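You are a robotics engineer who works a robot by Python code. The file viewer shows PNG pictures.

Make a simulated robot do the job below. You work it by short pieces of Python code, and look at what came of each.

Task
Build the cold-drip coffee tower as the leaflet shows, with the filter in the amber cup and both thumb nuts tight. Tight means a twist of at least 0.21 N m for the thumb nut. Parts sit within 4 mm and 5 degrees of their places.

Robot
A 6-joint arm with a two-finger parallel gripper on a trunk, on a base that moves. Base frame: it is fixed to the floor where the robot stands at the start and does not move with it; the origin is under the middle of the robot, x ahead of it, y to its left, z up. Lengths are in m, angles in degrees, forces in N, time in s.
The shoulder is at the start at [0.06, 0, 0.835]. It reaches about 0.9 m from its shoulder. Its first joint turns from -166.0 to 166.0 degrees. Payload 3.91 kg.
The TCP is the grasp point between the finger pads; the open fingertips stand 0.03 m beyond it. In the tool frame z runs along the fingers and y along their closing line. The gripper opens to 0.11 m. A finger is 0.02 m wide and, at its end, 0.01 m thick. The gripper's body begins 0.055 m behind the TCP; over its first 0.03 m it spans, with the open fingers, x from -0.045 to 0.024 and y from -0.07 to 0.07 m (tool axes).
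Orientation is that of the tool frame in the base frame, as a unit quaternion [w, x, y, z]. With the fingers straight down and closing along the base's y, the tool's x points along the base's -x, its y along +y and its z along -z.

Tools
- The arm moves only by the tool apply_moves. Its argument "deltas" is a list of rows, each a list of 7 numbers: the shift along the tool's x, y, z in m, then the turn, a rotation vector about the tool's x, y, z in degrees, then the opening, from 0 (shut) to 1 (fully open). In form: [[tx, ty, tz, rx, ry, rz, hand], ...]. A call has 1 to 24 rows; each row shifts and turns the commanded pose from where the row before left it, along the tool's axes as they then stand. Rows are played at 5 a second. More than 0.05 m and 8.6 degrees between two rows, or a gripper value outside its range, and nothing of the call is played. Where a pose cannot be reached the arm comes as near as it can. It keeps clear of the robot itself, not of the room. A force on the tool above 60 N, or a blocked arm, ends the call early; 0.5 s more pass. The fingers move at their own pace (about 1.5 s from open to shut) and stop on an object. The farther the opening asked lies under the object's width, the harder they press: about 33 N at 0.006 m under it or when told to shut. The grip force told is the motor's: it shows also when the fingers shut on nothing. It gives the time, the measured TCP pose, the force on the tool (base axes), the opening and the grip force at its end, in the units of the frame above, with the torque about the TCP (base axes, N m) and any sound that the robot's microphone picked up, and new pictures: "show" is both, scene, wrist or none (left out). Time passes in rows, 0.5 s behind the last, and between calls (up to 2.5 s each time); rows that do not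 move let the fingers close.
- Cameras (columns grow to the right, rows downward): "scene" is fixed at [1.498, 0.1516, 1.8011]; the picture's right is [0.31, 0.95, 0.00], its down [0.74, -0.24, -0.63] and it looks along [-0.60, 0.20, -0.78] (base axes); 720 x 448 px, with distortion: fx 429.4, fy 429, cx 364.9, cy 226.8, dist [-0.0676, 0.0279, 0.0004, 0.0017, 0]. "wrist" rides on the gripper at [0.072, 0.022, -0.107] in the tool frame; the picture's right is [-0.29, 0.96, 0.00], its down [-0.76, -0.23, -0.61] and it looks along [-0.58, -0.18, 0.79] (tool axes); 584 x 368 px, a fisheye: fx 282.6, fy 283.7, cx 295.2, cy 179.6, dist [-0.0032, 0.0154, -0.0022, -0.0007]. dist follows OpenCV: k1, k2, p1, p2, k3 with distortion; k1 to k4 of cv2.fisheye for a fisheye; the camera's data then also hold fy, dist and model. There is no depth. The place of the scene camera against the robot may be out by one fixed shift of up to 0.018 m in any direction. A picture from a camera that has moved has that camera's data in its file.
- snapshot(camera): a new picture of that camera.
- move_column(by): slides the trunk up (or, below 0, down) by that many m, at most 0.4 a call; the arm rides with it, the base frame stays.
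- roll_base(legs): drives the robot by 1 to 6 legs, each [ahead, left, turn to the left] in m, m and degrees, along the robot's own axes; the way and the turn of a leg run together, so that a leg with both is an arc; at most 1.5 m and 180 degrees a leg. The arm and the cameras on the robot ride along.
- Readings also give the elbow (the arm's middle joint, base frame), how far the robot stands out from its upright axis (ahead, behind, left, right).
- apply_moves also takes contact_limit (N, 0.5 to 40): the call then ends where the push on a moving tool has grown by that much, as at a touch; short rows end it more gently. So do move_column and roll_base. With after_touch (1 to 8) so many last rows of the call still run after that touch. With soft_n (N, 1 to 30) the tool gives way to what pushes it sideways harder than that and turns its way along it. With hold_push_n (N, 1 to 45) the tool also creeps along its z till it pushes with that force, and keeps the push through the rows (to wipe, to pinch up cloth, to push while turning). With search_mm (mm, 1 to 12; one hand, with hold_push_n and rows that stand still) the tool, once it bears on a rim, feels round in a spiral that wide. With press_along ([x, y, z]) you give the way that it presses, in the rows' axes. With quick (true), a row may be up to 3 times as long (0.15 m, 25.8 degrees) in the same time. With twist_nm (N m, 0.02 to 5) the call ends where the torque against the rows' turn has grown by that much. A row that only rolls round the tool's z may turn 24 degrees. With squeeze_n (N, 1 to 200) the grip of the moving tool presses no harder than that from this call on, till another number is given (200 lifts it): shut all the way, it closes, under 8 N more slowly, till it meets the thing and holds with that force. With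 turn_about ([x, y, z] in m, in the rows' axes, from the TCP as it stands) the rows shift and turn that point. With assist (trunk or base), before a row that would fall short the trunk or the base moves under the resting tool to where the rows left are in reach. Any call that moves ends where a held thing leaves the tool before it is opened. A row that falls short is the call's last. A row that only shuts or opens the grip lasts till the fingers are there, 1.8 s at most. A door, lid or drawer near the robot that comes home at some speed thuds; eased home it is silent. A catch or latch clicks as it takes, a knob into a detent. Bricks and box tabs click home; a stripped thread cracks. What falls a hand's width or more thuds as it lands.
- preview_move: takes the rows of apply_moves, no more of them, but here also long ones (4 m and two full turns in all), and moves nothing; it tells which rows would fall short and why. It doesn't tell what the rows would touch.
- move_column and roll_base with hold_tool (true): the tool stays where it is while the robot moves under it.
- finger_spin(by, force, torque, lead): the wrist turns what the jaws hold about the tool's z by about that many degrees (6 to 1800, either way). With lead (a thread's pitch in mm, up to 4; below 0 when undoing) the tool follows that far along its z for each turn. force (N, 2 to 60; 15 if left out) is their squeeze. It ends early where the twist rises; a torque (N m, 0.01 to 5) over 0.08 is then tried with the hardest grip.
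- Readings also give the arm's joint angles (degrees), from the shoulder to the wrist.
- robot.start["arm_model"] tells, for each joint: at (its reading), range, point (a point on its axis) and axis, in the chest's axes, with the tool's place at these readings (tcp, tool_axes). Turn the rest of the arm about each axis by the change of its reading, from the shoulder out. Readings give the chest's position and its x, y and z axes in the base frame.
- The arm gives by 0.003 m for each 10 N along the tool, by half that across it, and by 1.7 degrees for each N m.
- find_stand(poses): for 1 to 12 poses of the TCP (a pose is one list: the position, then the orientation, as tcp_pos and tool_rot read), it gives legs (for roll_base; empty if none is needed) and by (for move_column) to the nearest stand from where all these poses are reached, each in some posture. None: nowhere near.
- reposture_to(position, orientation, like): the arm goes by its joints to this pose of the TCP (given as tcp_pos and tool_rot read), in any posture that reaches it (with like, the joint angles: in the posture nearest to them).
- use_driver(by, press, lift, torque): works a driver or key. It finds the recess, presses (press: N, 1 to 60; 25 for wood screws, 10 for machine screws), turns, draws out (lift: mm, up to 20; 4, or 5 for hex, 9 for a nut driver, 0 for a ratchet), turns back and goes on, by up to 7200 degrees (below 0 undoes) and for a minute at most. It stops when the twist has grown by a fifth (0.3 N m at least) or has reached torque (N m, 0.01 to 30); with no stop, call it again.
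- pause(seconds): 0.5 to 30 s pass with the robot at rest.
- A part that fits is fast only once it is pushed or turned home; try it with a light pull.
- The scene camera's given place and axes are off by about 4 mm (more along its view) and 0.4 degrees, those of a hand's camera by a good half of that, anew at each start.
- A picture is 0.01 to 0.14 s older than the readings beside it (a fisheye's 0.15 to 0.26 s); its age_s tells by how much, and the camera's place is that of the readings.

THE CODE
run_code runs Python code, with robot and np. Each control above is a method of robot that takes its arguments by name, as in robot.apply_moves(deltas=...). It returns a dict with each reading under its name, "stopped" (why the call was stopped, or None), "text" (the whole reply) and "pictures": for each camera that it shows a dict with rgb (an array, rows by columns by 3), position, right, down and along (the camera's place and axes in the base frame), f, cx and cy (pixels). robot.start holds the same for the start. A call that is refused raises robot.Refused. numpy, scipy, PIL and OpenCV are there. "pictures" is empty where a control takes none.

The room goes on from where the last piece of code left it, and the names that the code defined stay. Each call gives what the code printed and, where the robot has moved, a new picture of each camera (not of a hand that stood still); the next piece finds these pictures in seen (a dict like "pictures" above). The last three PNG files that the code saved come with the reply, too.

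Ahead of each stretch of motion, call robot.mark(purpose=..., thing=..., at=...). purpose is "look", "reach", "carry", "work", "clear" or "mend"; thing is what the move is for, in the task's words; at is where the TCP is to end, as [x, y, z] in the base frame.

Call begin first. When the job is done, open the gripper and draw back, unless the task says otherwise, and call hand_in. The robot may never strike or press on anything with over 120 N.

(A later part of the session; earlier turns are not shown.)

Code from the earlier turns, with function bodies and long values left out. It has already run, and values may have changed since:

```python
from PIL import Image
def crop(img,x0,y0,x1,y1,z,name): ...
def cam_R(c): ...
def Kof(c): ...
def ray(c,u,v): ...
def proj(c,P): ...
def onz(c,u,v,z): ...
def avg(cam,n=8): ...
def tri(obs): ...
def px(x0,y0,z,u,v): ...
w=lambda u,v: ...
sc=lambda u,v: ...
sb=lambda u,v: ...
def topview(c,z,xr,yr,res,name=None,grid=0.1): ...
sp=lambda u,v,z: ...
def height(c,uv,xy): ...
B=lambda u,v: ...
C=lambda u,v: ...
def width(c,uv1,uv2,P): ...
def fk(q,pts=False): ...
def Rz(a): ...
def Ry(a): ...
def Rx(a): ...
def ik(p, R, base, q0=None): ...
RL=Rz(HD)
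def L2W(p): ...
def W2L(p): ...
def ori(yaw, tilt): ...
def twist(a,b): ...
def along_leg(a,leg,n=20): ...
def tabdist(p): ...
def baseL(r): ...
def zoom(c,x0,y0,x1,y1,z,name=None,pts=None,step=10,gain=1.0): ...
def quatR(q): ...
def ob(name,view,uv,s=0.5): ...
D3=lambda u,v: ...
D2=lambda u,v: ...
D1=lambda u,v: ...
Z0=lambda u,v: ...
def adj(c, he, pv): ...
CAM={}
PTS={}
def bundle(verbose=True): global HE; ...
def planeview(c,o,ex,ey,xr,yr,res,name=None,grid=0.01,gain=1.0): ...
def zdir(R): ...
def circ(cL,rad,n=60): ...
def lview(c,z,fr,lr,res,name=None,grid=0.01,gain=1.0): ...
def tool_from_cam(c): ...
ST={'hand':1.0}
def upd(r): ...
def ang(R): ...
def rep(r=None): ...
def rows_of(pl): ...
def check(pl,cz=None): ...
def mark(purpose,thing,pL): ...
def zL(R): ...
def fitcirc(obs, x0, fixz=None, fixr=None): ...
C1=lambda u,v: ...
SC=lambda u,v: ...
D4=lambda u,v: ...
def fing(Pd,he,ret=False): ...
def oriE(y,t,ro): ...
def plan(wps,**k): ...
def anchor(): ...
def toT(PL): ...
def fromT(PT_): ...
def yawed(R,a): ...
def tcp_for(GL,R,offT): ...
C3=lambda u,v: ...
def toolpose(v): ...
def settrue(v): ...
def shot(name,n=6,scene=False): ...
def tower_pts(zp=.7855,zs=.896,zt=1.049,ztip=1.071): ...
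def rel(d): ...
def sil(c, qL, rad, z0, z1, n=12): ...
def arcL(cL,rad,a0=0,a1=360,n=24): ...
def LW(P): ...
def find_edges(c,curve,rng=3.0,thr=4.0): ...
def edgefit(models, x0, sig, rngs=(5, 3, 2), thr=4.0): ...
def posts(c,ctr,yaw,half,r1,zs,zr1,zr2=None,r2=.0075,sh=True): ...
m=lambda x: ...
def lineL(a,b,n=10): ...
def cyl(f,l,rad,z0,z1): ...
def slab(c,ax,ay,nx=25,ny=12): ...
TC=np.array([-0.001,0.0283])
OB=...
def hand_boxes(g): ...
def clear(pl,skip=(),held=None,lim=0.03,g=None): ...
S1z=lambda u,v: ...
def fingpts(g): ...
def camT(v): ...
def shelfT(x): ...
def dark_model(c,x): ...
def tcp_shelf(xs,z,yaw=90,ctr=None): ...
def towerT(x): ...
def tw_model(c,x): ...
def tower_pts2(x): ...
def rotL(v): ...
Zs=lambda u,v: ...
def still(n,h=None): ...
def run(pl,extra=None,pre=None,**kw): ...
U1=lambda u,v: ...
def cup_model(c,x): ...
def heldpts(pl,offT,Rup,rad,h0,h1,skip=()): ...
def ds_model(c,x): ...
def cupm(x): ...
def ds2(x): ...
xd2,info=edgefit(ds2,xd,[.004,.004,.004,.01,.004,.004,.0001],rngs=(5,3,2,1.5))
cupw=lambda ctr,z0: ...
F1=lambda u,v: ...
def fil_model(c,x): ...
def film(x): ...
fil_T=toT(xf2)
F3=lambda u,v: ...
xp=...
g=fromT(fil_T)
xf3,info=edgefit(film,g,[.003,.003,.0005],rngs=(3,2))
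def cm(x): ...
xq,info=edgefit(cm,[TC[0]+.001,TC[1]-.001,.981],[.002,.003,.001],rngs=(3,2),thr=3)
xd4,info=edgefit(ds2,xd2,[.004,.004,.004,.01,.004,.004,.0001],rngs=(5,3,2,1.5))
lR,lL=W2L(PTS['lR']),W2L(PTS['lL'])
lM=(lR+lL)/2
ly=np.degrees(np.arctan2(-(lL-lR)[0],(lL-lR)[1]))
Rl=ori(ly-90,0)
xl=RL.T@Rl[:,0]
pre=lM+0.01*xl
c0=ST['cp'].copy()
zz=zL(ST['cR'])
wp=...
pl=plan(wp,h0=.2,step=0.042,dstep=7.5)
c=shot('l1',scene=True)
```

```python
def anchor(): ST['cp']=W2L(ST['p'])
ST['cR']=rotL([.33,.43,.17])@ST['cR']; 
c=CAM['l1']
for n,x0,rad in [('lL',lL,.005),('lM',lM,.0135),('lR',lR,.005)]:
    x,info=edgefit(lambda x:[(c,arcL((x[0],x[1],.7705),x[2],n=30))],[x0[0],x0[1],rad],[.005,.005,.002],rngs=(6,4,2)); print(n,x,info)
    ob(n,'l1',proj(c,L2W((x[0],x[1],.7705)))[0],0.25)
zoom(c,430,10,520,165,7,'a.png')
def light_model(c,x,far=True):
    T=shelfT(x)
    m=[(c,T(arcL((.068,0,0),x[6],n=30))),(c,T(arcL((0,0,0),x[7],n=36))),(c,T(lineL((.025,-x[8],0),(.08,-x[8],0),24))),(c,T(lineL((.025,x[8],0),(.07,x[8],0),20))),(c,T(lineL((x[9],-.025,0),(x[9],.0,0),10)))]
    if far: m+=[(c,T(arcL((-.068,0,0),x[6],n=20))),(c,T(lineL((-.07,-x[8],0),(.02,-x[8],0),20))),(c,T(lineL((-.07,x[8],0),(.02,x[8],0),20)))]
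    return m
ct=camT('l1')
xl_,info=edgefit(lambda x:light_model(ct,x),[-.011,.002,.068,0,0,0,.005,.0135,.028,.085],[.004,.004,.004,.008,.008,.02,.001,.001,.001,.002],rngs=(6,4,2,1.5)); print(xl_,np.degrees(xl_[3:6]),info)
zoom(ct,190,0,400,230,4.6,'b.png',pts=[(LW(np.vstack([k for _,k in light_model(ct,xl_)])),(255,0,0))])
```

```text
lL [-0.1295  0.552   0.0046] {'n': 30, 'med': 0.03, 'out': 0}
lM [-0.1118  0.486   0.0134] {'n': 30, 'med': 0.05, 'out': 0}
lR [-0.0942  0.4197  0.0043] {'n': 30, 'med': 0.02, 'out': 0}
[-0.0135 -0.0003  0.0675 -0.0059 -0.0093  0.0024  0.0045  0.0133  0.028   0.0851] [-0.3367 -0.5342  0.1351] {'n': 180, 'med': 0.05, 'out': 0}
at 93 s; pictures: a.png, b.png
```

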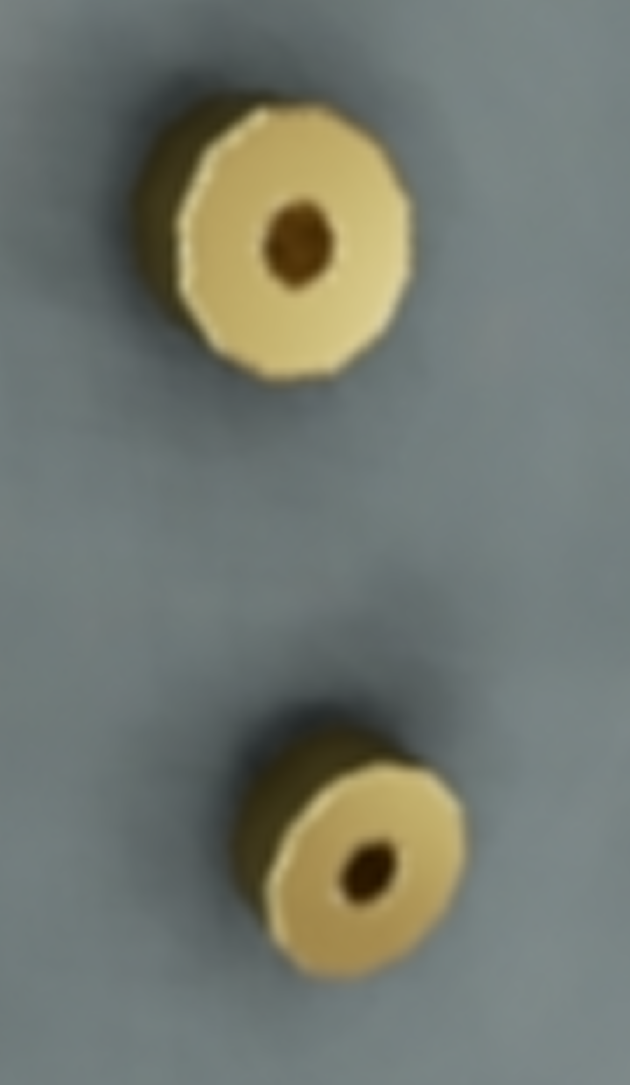

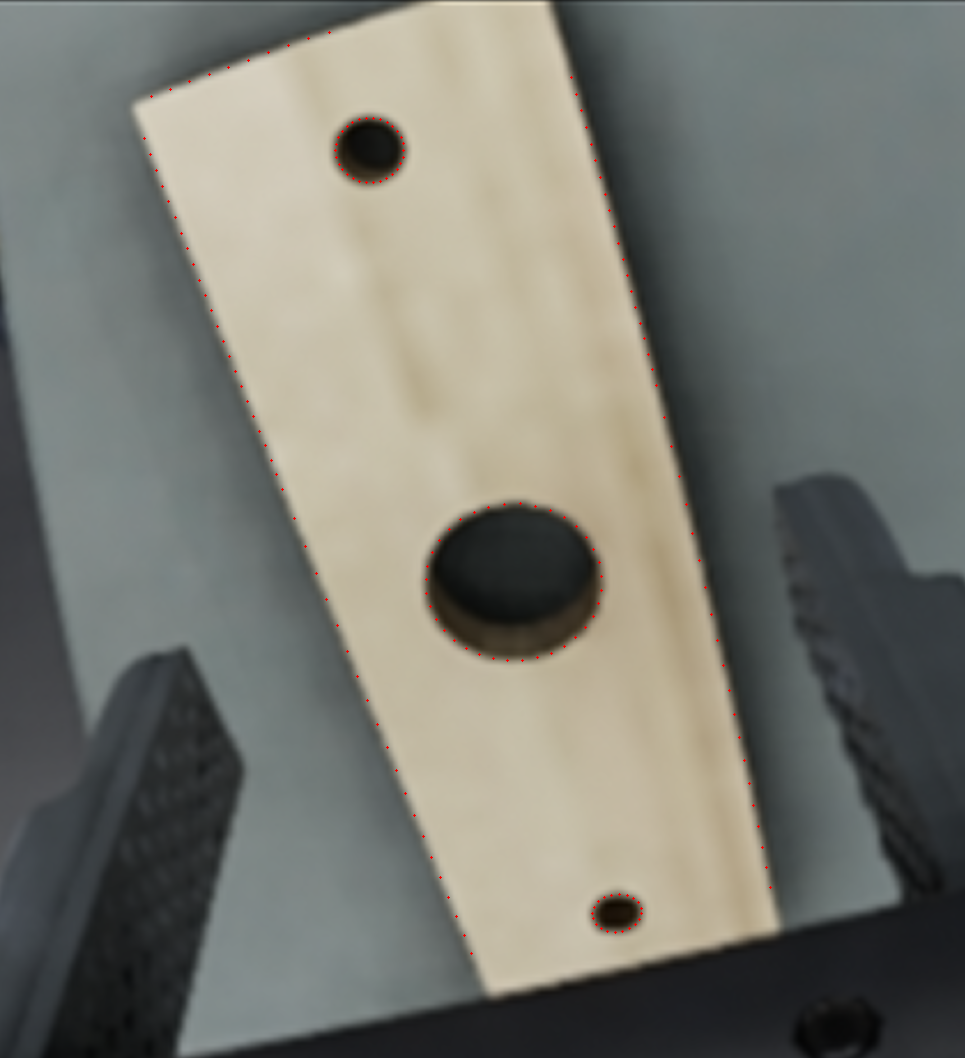

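```python
ob('n2','l1',px(430,10,7,299,244),.3); ob('n1','l1',px(430,10,7,369,871),.3); ob('n1','f2',(431,11.8),.8)
Rn=ori(ang(ST['cR'])[0]-0.13,0); print(ang(ST['cR']),ang(Rn))
d=RL.T@ST['R']@np.array([-.0025,-.0003,.0455]); print(d)
mark('reach','light shelf',rel(d))
pl=plan([(rel(d),Rn,.62)],step=0.015)
run(pl,extra=still(1)+still(2,0.0),squeeze_n=200)
shot('l2'); ct=camT('l2')
xs,info=edgefit(lambda x:light_model(ct,x,False),[-.011,0,.022,0,0,0,*xl_[6:]],[.004,.004,.004,.003,.003,.02,.0002,.0002,.0002,.0002],rngs=(6,4,2,1.5)); print(xs,np.degrees(xs[3:6]),info)
zoom(ct,170,0,400,230,4.6,'b.png',pts=[(LW(np.vstack([k for _,k in light_model(ct,xs,False)])),(255,0,0))])
```

```text
[-74.9558  -0.4298  -0.3302] [-75.0858  -0.       0.    ]
[-0.     -0.0022 -0.0455]
t 95.1 stop None | L [-0.1143  0.4971  0.7933] read [-0.1149  0.4985  0.7923] yaw/tilt/roll [-75.25  -0.02   0.33] | F(L) [ 0.1 -0.4  0.2] T(L) [ 0.02 -0.   -0.01] w 0.0551 g 32.5 q [-39.8, 46.7, 0.0, 80.8, -0.1, 52.0, 114.0] cz 0.9563
    {'mean force': [-0.03, -0.08, -0.23], "joints allow a turn about the tool's z of": [50.0, -280.0]}
   meas-cmd mm [-1.1  2.2  3.8] deg(L) [ 0.1  -0.32 -0.16]
[-0.011  -0.0002  0.0222 -0.0018  0.0001 -0.0031  0.0046  0.0134  0.028   0.085 ] [-0.1058  0.0065 -0.1769] {'n': 120, 'med': 0.05, 'out': 0}
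at 95 s; pictures: scene, wrist, b.png
```

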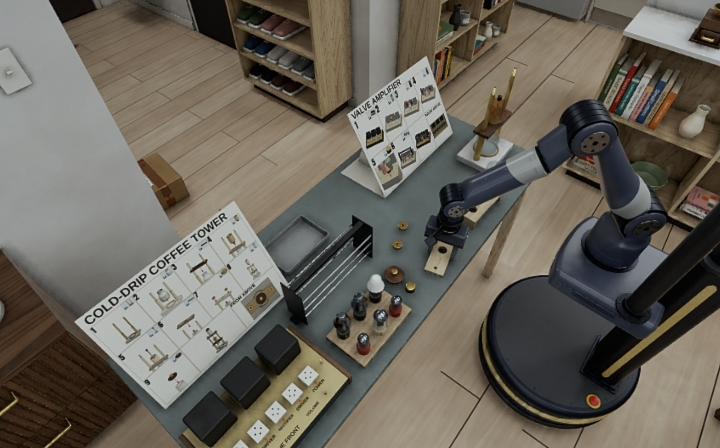

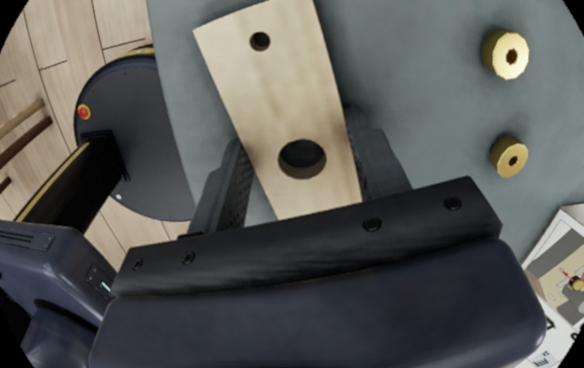

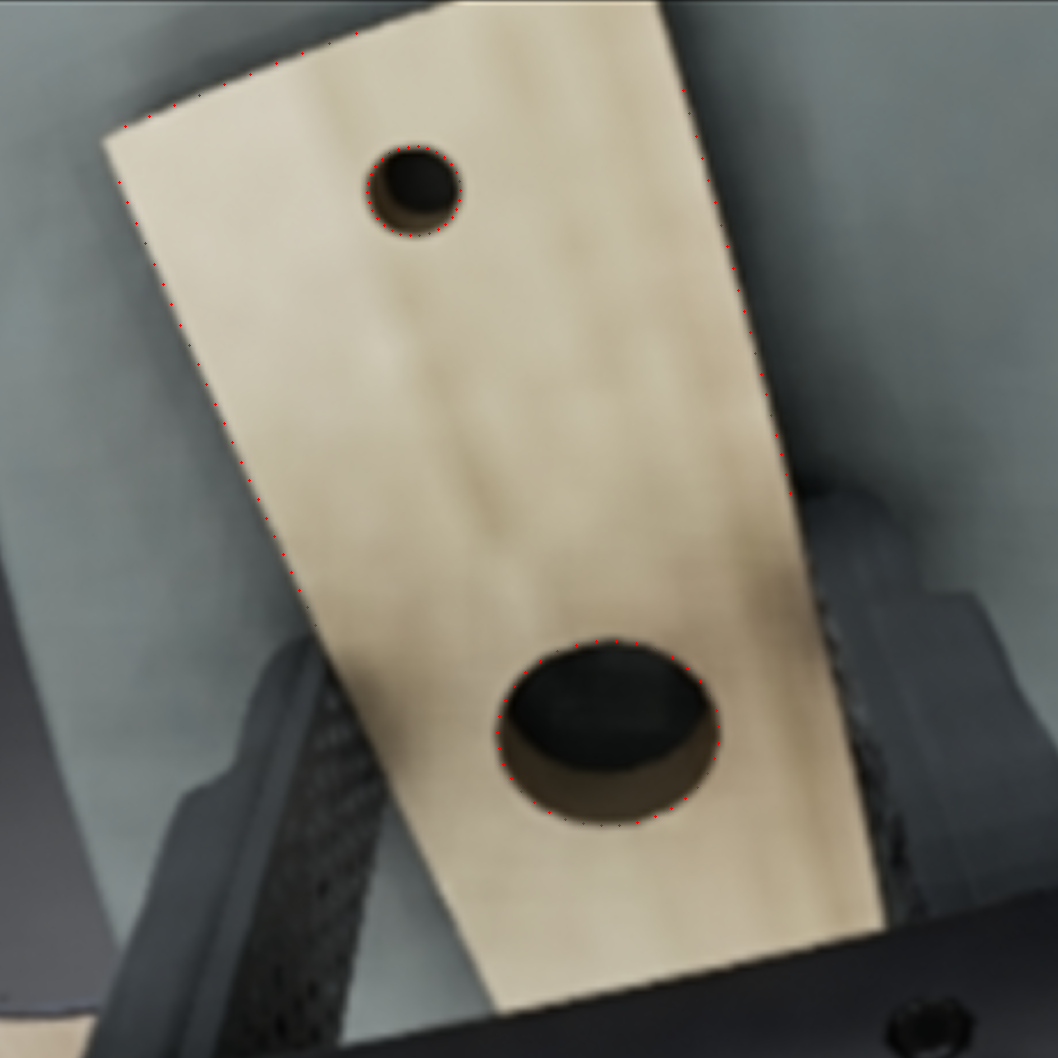

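```python
ob('n2','l2',(511.3,55.3),1.0); ob('n1','l2',(513.3,160),1.0)
ST['cp']=ST['cp']+np.array([-.0011,.0023,.0036])
TC=np.array([-0.0011,0.0287])
pt=tcp_shelf(xs,1.1115,yaw=-90); Rt_=ori(-90.2,0); c0=ST['cp'].copy()
wp=[(c0+[0,0,.09],None),((-.09,.36,1.06),ori(-79,0)),((-.04,.22,1.135),ori(-85,0)),((pt[0],pt[1],1.135),Rt_),(pt,Rt_)]
pl=plan(wp,step=0.042,blend=0.04); check(pl); clear(pl,held={'shelf':((-.096,-.028,.021),(.074,.028,.033))},g=0.056)
mark('carry','light shelf',pt); run(pl,extra=still(1))
c=shot('l3',n=8,scene=True); zoom(c,170,0,430,230,4.6,'b.png'); zoom(c,240,22,282,62,22,'a.png'); zoom(CAM['Sl3'],460,30,550,140,9,'c.png',gain=1.3)
```

```text
rows 18 max step [5. 4. 5. 0. 5. 4. 0.] min [-40.  22.  36.  -0.  55.  73.   0.] max [ 15.  45.  80.  -0. 107. 113.   0.]
{'postA': (0.0065, 'shelf', [-0.001, 0.04, 1.112]), 'postB': (0.0065, 'shelf', [-0.001, 0.04, 1.112])}
t 99.1 stop None | L [-0.0041  0.0375  1.1113] read [-0.0033  0.0369  1.1113] yaw/tilt/roll [-90.19  -0.06   0.3 ] | F(L) [ 0.3 -0.2 -1.6] T(L) [ 0.03 -0.02  0.01] w 0.0551 g 33.0 q [15.7, 35.2, 0.0, 41.7, 0.1, 102.6, 73.2] cz 0.9559
    {"joints allow a turn about the tool's z of": [90.0, -240.0]}
   meas-cmd mm [-3.2 -2.2 -0.2] deg(L) [ 0.06 -0.3   0.01]
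at 99 s; pictures: scene, wrist, b.png, a.png, c.png
```

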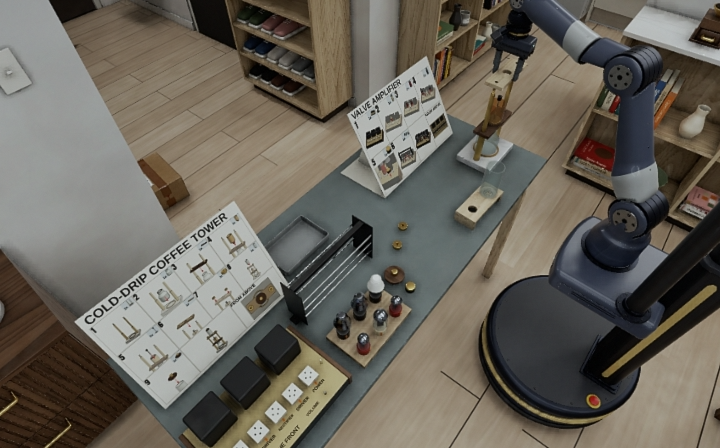

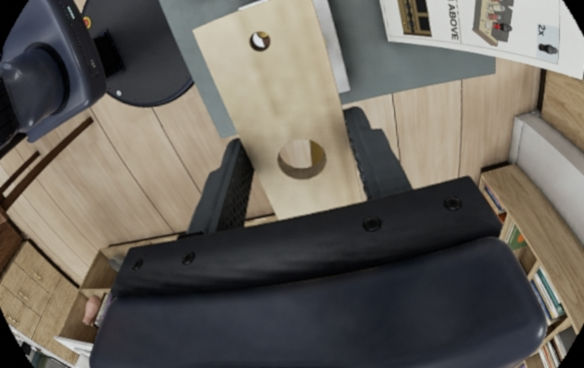

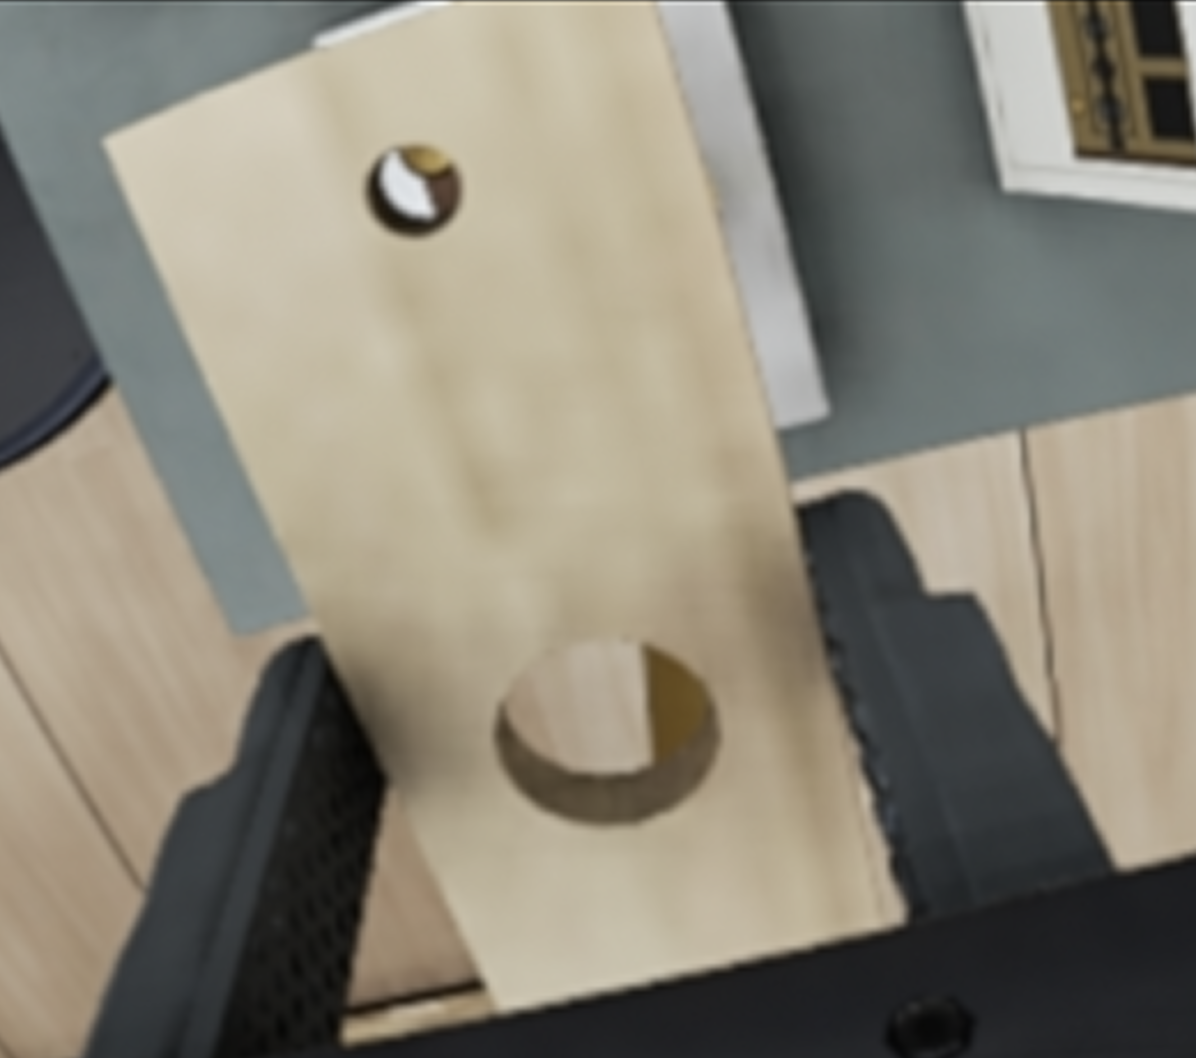

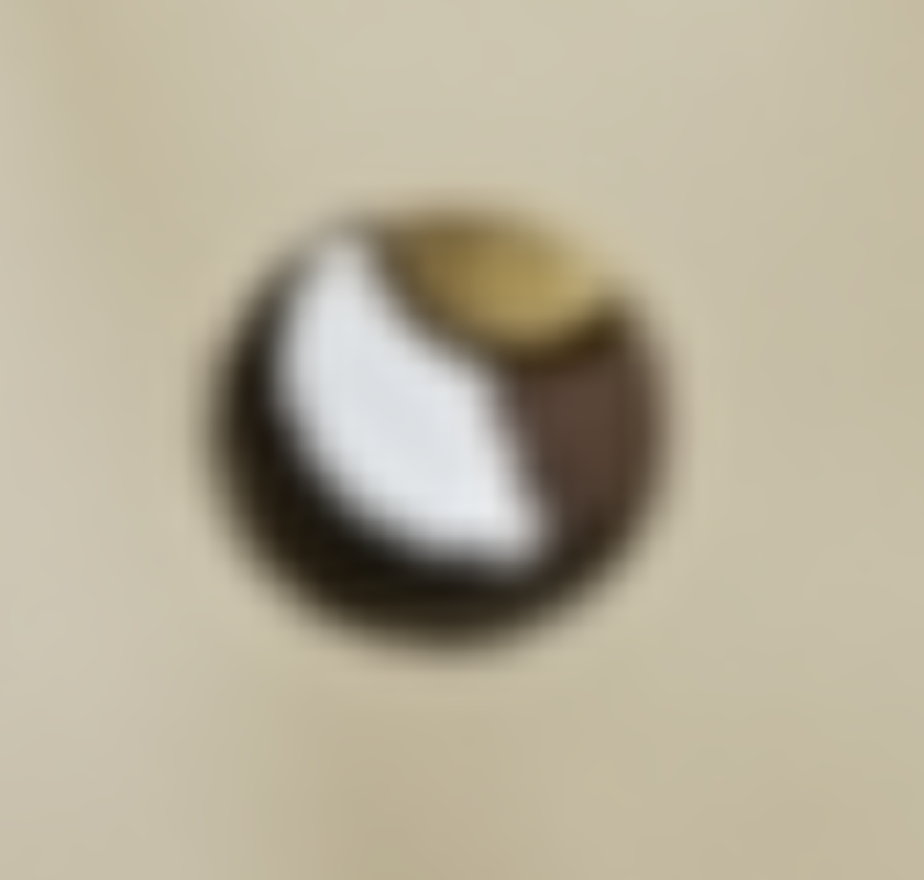

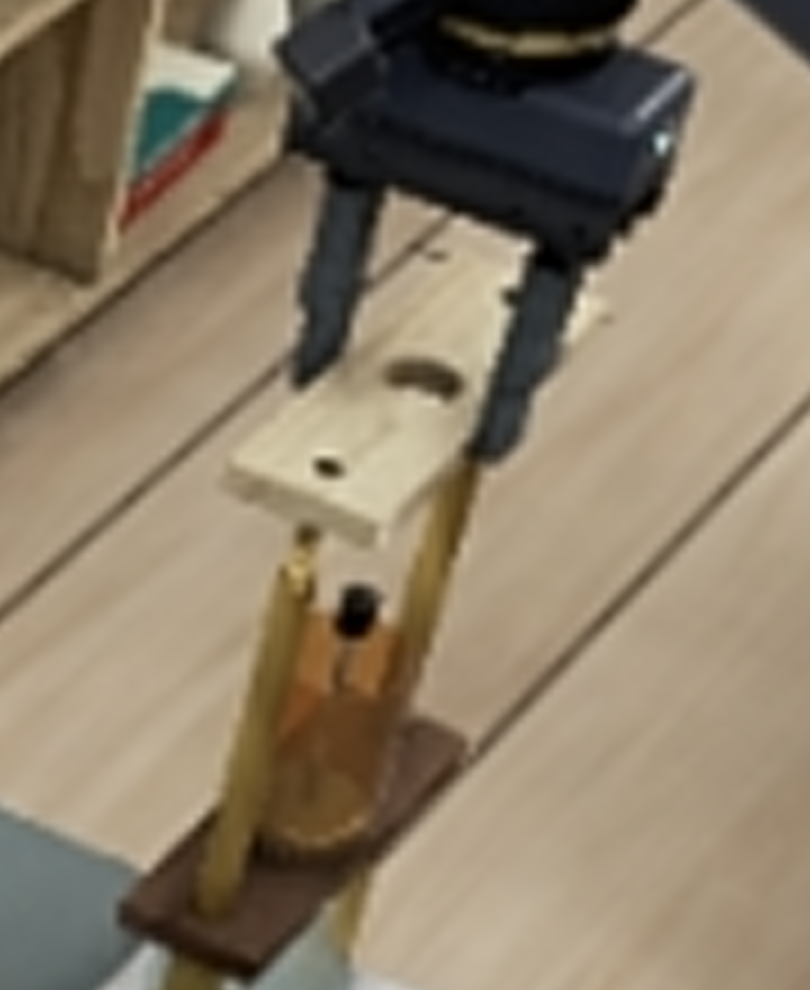

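```python
Za=lambda u,v:px(240,22,22,u,v)
print('tip flat',fitcirc([(c,[Za(*p) for p in [(418,250),(445,300),(490,335),(545,345),(595,315)]])],[0,.097,1.072,.003],fixz=1.072,fixr=.003))
print('tip outer',fitcirc([(c,[Za(*p) for p in [(362,235),(385,290),(425,335),(470,365)]])],[0,.097,1.071,.004],fixz=1.071,fixr=.004))
print('tip outer, l only')
mB=lambda x:[(c,sil(c,(x[0],-.0393),.0068,x[1],x[2],8)[k]) for k in [kk]]
for kk in (0,1):
    s_=sil(c,(-.001,-.0393),.0068,.93,1.04,12)[kk]; print(kk,np.round(proj(c,LW(s_))).tolist())
def pm(x):
    T=towerT(x); return [(c,T(lineL((.0644,-.083,.786),(.0644,.055,.786),30))),(c,T(lineL((.047,-.0888,.786),(.06,-.0888,.786),5)))]
xt,info=edgefit(pm,[TC[0],TC[1],0,0],[.004,.004,.0005,.02],rngs=(4,2,1.5)); print('plate',xt,np.degrees(xt[3]),info)
ct=camT('l3')
xs3,info=edgefit(lambda x:light_model(ct,x,False),xs,[.002,.002,.0005,.003,.003,.02,.0001,.0001,.0001,.0001],rngs=(3,2,1.5)); print(xs3,np.degrees(xs3[3:6]),info)
for s in (1,-1): print('hole',fromT(shelfT(xs3)([[s*.068,0,.0105]])[0]),'post',towerT(xt)([[0,s*.068,1.071]])[0])
```

```text
tip flat (array([-0.0032,  0.0966,  1.072 ,  0.003 ]), np.float64(0.23))
tip outer (array([-0.0033,  0.0967,  1.071 ,  0.004 ]), np.float64(0.07))
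tip outer, l only
0 [[323.0, 127.0], [324.0, 131.0], [324.0, 136.0], [325.0, 140.0], [326.0, 145.0], [327.0, 150.0], [328.0, 155.0], [329.0, 161.0], [330.0, 167.0], [332.0, 174.0], [333.0, 181.0], [334.0, 188.0]]
1 [[311.0, 129.0], [312.0, 133.0], [312.0, 137.0], [313.0, 142.0], [313.0, 147.0], [314.0, 152.0], [314.0, 157.0], [315.0, 163.0], [316.0, 169.0], [316.0, 176.0], [317.0, 183.0], [318.0, 191.0]]
plate [-0.0043  0.0286 -0.     -0.0053] -0.3046143010588832 {'n': 35, 'med': 0.03, 'out': 0}
[-0.011  -0.0003  0.0223 -0.0021 -0.0019 -0.0033  0.0047  0.0135  0.0279  0.085 ] [-0.1223 -0.1073 -0.1874] {'n': 116, 'med': 0.1, 'out': 8}
hole [-0.0043  0.0945  1.0784] post [-0.0039  0.0966  1.071 ]
hole [-0.0043 -0.0415  1.0785] post [-0.0046 -0.0394  1.071 ]
at 99 s; pictures: none, as the robot has not moved
```

```python
xb,info=edgefit(lambda x:[(c,sil(c,(x[0],-.0394),.0068,.965,1.0,8)[1])],[-.004],[.003],rngs=(3,2)); print(xb,info)
Rn=rotL([0,0,-.32])@ST['cR']; d=np.array([.0007,.0021,0])
mark('carry','light shelf',rel(d+[0,0,-.030]))
pl=plan([(rel(d+[0,0,-.002]),Rn),(rel(d+[0,0,-.004]),Rn),(rel(d+[0,0,-.035]),Rn)],step=0.003,blend=0.0,ease=False)
r=run(pl,contact_limit=4.5)
c=shot('l4',n=8,scene=True); zoom(c,170,0,430,230,4.6,'b.png'); zoom(c,240,22,282,62,20,'a.png'); zoom(CAM['Sl4'],460,30,550,140,9,'c.png',gain=1.3)
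for s in (1,-1): print('hole',fromT(shelfT(xs3)([[s*.068,0,.0105]])[0]))
```

```text
[-0.0047] {'n': 8, 'med': 0.08, 'out': 0}
t 102.1 stop stopped in row 12: the force on the tool changed by as much as was asked; the commanded pose now lies on the row's line, as far along as the tool got | L [-0.0024  0.0392  1.0831] read [-0.0009  0.0389  1.083 ] yaw/tilt/roll [-90.48  -0.12  -0.07] | F(L) [-1.3  0.  -1.4] T(L) [-0.01  0.03  0.03] w 0.0551 g 32.5 q [15.4, 35.0, 0.0, 47.0, 0.1, 98.0, 73.7] cz 0.9558
    {"joints allow a turn about the tool's z of": [90.0, -240.0], 'stopped in row 12': "the force on the tool changed by as much as was asked; the commanded pose now lies on the row's line, as far along as the tool got"}
   meas-cmd mm [0. 0. 0.] deg(L) [0.12 0.07 0.04]
hole [-0.0024  0.0963  1.0503]
hole [-0.0031 -0.0397  1.0502]
at 102 s; pictures: scene, wrist, b.png, a.png, c.png
```

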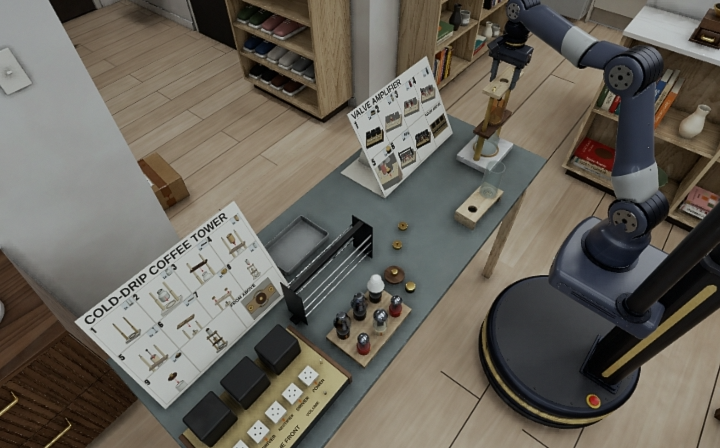

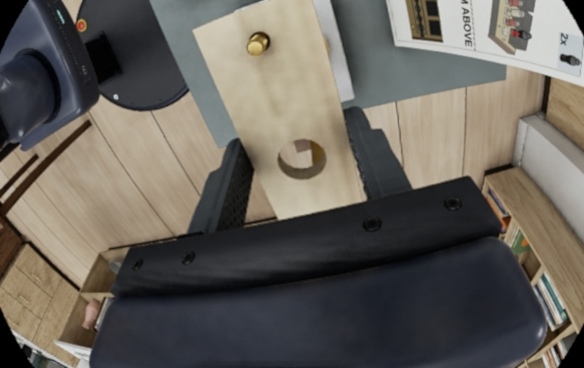

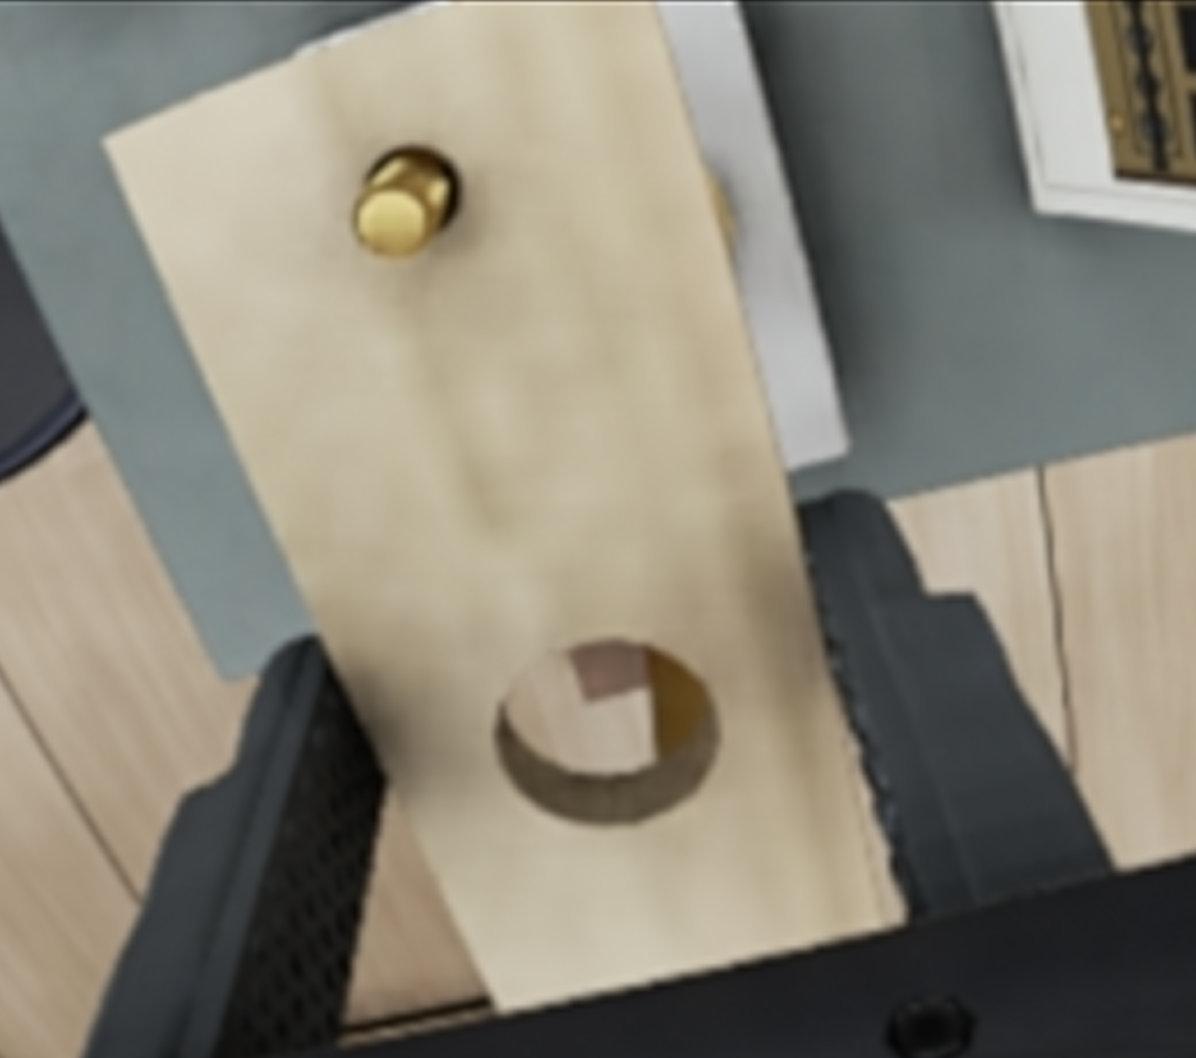

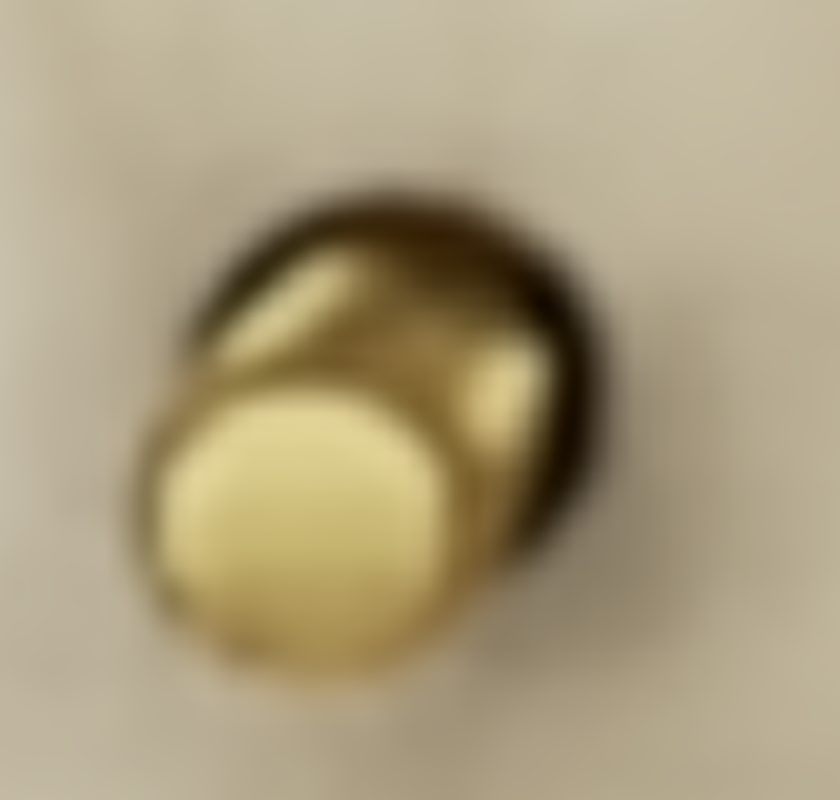

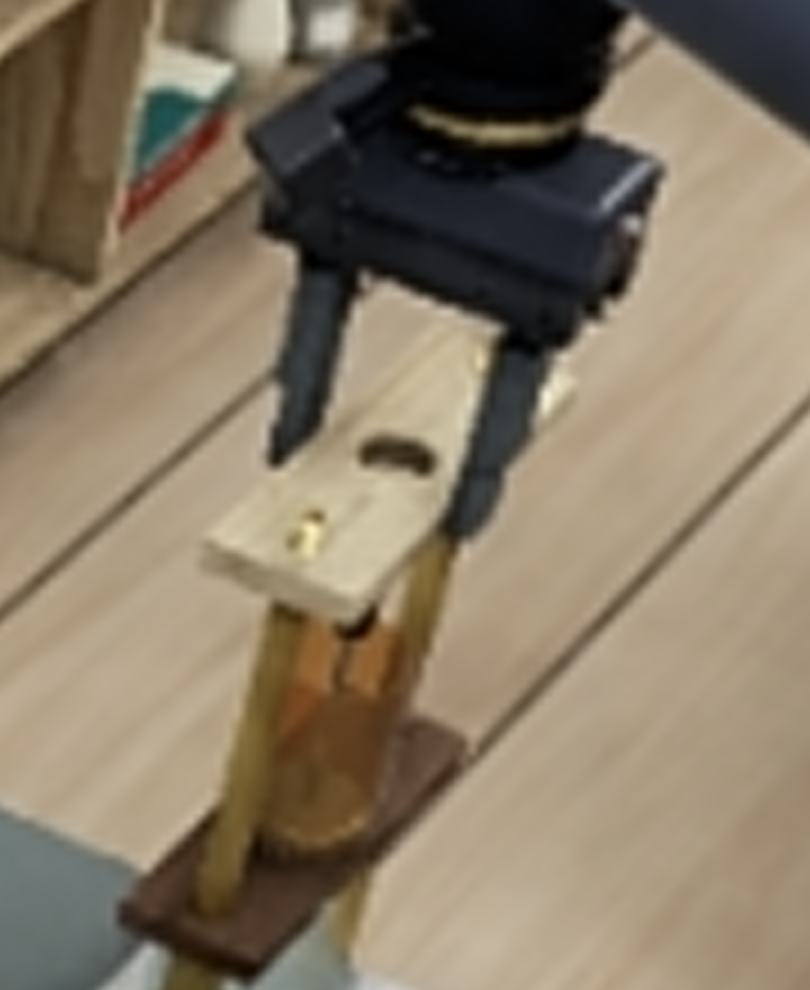

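```python
bundle(['n1','n2','lidk','glH','grim'])
n1,n2=W2L(PTS['n1']),W2L(PTS['n2'])
for v in ('l1','l2'):
    cc=CAM[v]
    for nn in (n1,n2):
        x,info=edgefit(lambda x:[(cc,arcL((x[0],x[1],nn[2]),x[2],n=48))],[nn[0],nn[1],.015],[.002,.002,.002],rngs=(3,2)); 
        xb,ib=edgefit(lambda y:[(cc,arcL((x[0],x[1],y[0]),x[2],*( (130,200) if nn is n1 else (150,220)),n=12))],[.761],[.004],rngs=(3,2)); print(v,x,info,xb,ib)
Image.fromarray(np.hstack([lview(CAM['l1'],nn[2],(nn[0]-.025,nn[0]+.025),(nn[1]-.025,nn[1]+.025),0.0001) for nn in(n1,n2)])).save('a.png')
OB['lshelf']=slab((TC[0],TC[1],1.059),(.028,0,0),(0,.085,0),12,30)
for nn in (n1,n2):
    for yw in (-60,-30,0,30,60):
        pl=plan([((nn[0],nn[1],.792),ori(yw,0),.4)],p0=(nn[0],nn[1],.9),R0=ori(yw,0),h0=.4); print(yw,end=' '); clear(pl)
```

```text
HE mm [-1.4351  0.0469 -2.6366] deg [-0.2607  0.1361 -0.1231] sd [0.2817 0.4977 0.7435] [0.0767 0.0652 0.0762]
0 [-0.   0.1 -0.2] [-0.01  0.02  0.01] rms 0.32 []
S [ 8.4 -3.4 -4.7] [-0.33 -0.25  0.44] rms 0.3 [('glH', [-1.2, 0.4])]
c1 [ 0.5 -0.8 -0.4] [-0.02 -0.03  0.02] rms 0.43 []
c2 [-0.4 -0.4  0.4] [-0.01  0.01  0.02] rms 0.32 []
c3 [ 0.4  1.3 -0.1] [ 0.01 -0.03 -0.06] rms 0.29 []
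c4 [-0.8  1.1 -1.3] [ 0.06 -0.   -0.03] rms 0.06 []
c5 [ 0.3 -0.3  0.1] [-0.01 -0.01  0.02] rms 0.02 []
c6 [ 1.  -0.5  0.3] [-0.03  0.01  0.03] rms 0.17 []
d1 [ 0.3 -0.3  0.2] [-0.04 -0.05 -0.02] rms 0.27 []
d2 [-0.  -0.2 -0.1] [-0.03  0.03 -0.02] rms 0.31 []
d3 [-0.1 -0.8 -0.1] [-0.01 -0.03  0.11] rms 0.34 [('topB', [1.1, -0.7])]
d4 [-0.4 -0.1  0.4] [0.01 0.01 0.03] rms 0.33 []
f1 [ 0.1  0.7 -0.1] [ 0.03  0.01 -0.01] rms 0.32 []
f2 [ 0.1  0.4 -0.4] [ 0.01 -0.01 -0.  ] rms 0.17 []
f3 [ 0.5  0.4 -0.7] [ 0.03 -0.    0.01] rms 0.22 []
l1 [-0.  -0.6 -0.3] [-0.01  0.    0.01] rms 0.04 []
l2 [-0.6  0.1  0.4] [-0.    0.01 -0.01] rms 0.22 []
s1 [-0.9  0.5  0.5] [ 0.02  0.05 -0.04] rms 0.24 []
u1 [-0.2 -0.2  1.4] [-0.05  0.02  0.01] rms 0.33 []
n1 [0.0328 0.4858 0.7752] [0.8 0.6 1.1]
n2 [0.0051 0.5536 0.7735] [1.1 0.8 1.7]
lidk [-0.0509  0.6434  0.7897] [1.1 1.3 2.3]
grim [-0.1126  0.2274  0.9125] [1.3 1.1 2.3]
glH [-0.1138  0.228   0.8005] [1.4 0.7 1.5]
l1 [0.0326 0.4856 0.0139] {'n': 48, 'med': 0.11, 'out': 0} [0.7608] {'n': 11, 'med': 0.39, 'out': 1}
l1 [0.0049 0.5535 0.0138] {'n': 48, 'med': 0.24, 'out': 0} [0.7633] {'n': 12, 'med': 0.14, 'out': 0}
l2 [0.0323 0.4853 0.0139] {'n': 48, 'med': 0.21, 'out': 0} [0.762] {'n': 12, 'med': 0.42, 'out': 2}
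l2 [0.0046 0.5533 0.0136] {'n': 48, 'med': 0.25, 'out': 0} [0.7597] {'n': 12, 'med': 0.23, 'out': 0}
-60 {}
-30 {}
0 {}
30 {}
60 {}
-60 {'cage': (0.019, 'rail', [0.005, 0.554, 0.796])}
-30 {'cage': (0.0111, 'rail', [0.005, 0.554, 0.796])}
0 {'cage': (0.0074, 'rail', [0.005, 0.554, 0.841])}
30 {'cage': (0.0258, 'wrist', [0.005, 0.554, 0.792])}
60 {}
at 102 s; pictures: a.png
```

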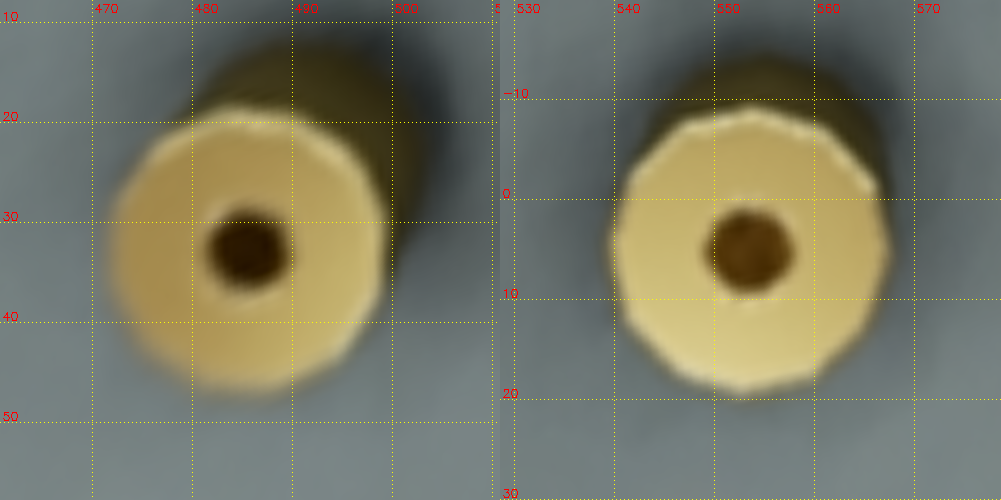

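```python
c0=ST['cp'].copy(); Rn1=ori(25,0); pre=np.array([n1[0],n1[1],.83])
wp=[(c0+[0,0,.045],None,.62),((-.01,.22,1.13),ori(-55,0),.5),((.02,.44,.99),ori(8,0),.4),(pre+[0,0,.05],Rn1,.38),(pre,Rn1,.38)]
pl=plan(wp,h0=.62,step=0.044,dstep=8,blend=0.04); check(pl); clear(pl)
mark('clear','light shelf',wp[0][0]); run(None,extra=still(1,.62))
c=shot('l5',n=6)
mark('reach','thumb nut',pre); run(pl,extra=still(1))
c=shot('n1a',scene=True); zoom(c,200,20,400,200,5.5,'b.png'); zoom(CAM['Sn1a'],460,30,550,140,9,'c.png',gain=1.3); zoom(CAM['l5'],170,0,430,230,4,'a.png')
```

```text
rows 19 max step [4. 4. 4. 0. 4. 6. 0.] min [-30.  31.  38.  -0.  73.   4.   0.] max [ 15.  60.  49.  -0. 106.  74.   0.]
{'lshelf': (0.0048, 't+', [-0.002, 0.039, 1.089])}
t 102.8 stop None | L [-0.0019  0.0396  1.0841] read [-0.0022  0.04    1.0825] yaw/tilt/roll [-90.38  -0.12  -0.01] | F(L) [ 0.2 -0.4 -0.2] T(L) [-0.01 -0.01 -0.01] w 0.0682 g 0.0 q [15.4, 35.1, 0.0, 46.9, 0.1, 98.0, 73.8] cz 0.9559
    {'mean force': [0.51, 0.36, 0.17], "joints allow a turn about the tool's z of": [90.0, -240.0]}
   meas-cmd mm [0.5 0.4 1. ] deg(L) [0.12 0.01 0.14]
t 107.6 stop None | L [0.0376 0.4859 0.8304] read [0.038  0.4868 0.8297] yaw/tilt/roll [24.75  0.33 -0.3 ] | F(L) [ 0.1  0.1 -0.1] T(L) [-0.04  0.03  0.  ] w 0.0419 g 0.0 q [-30.3, 60.1, 0.0, 46.9, -0.2, 72.7, 4.2] cz 0.9552
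    {"joints allow a turn about the tool's z of": [160.0, -170.0]}
   meas-cmd mm [4.9 0.  0.4] deg(L) [-0.13 -0.43 -0.25]
at 108 s; pictures: scene, wrist, b.png, c.png, a.png
```

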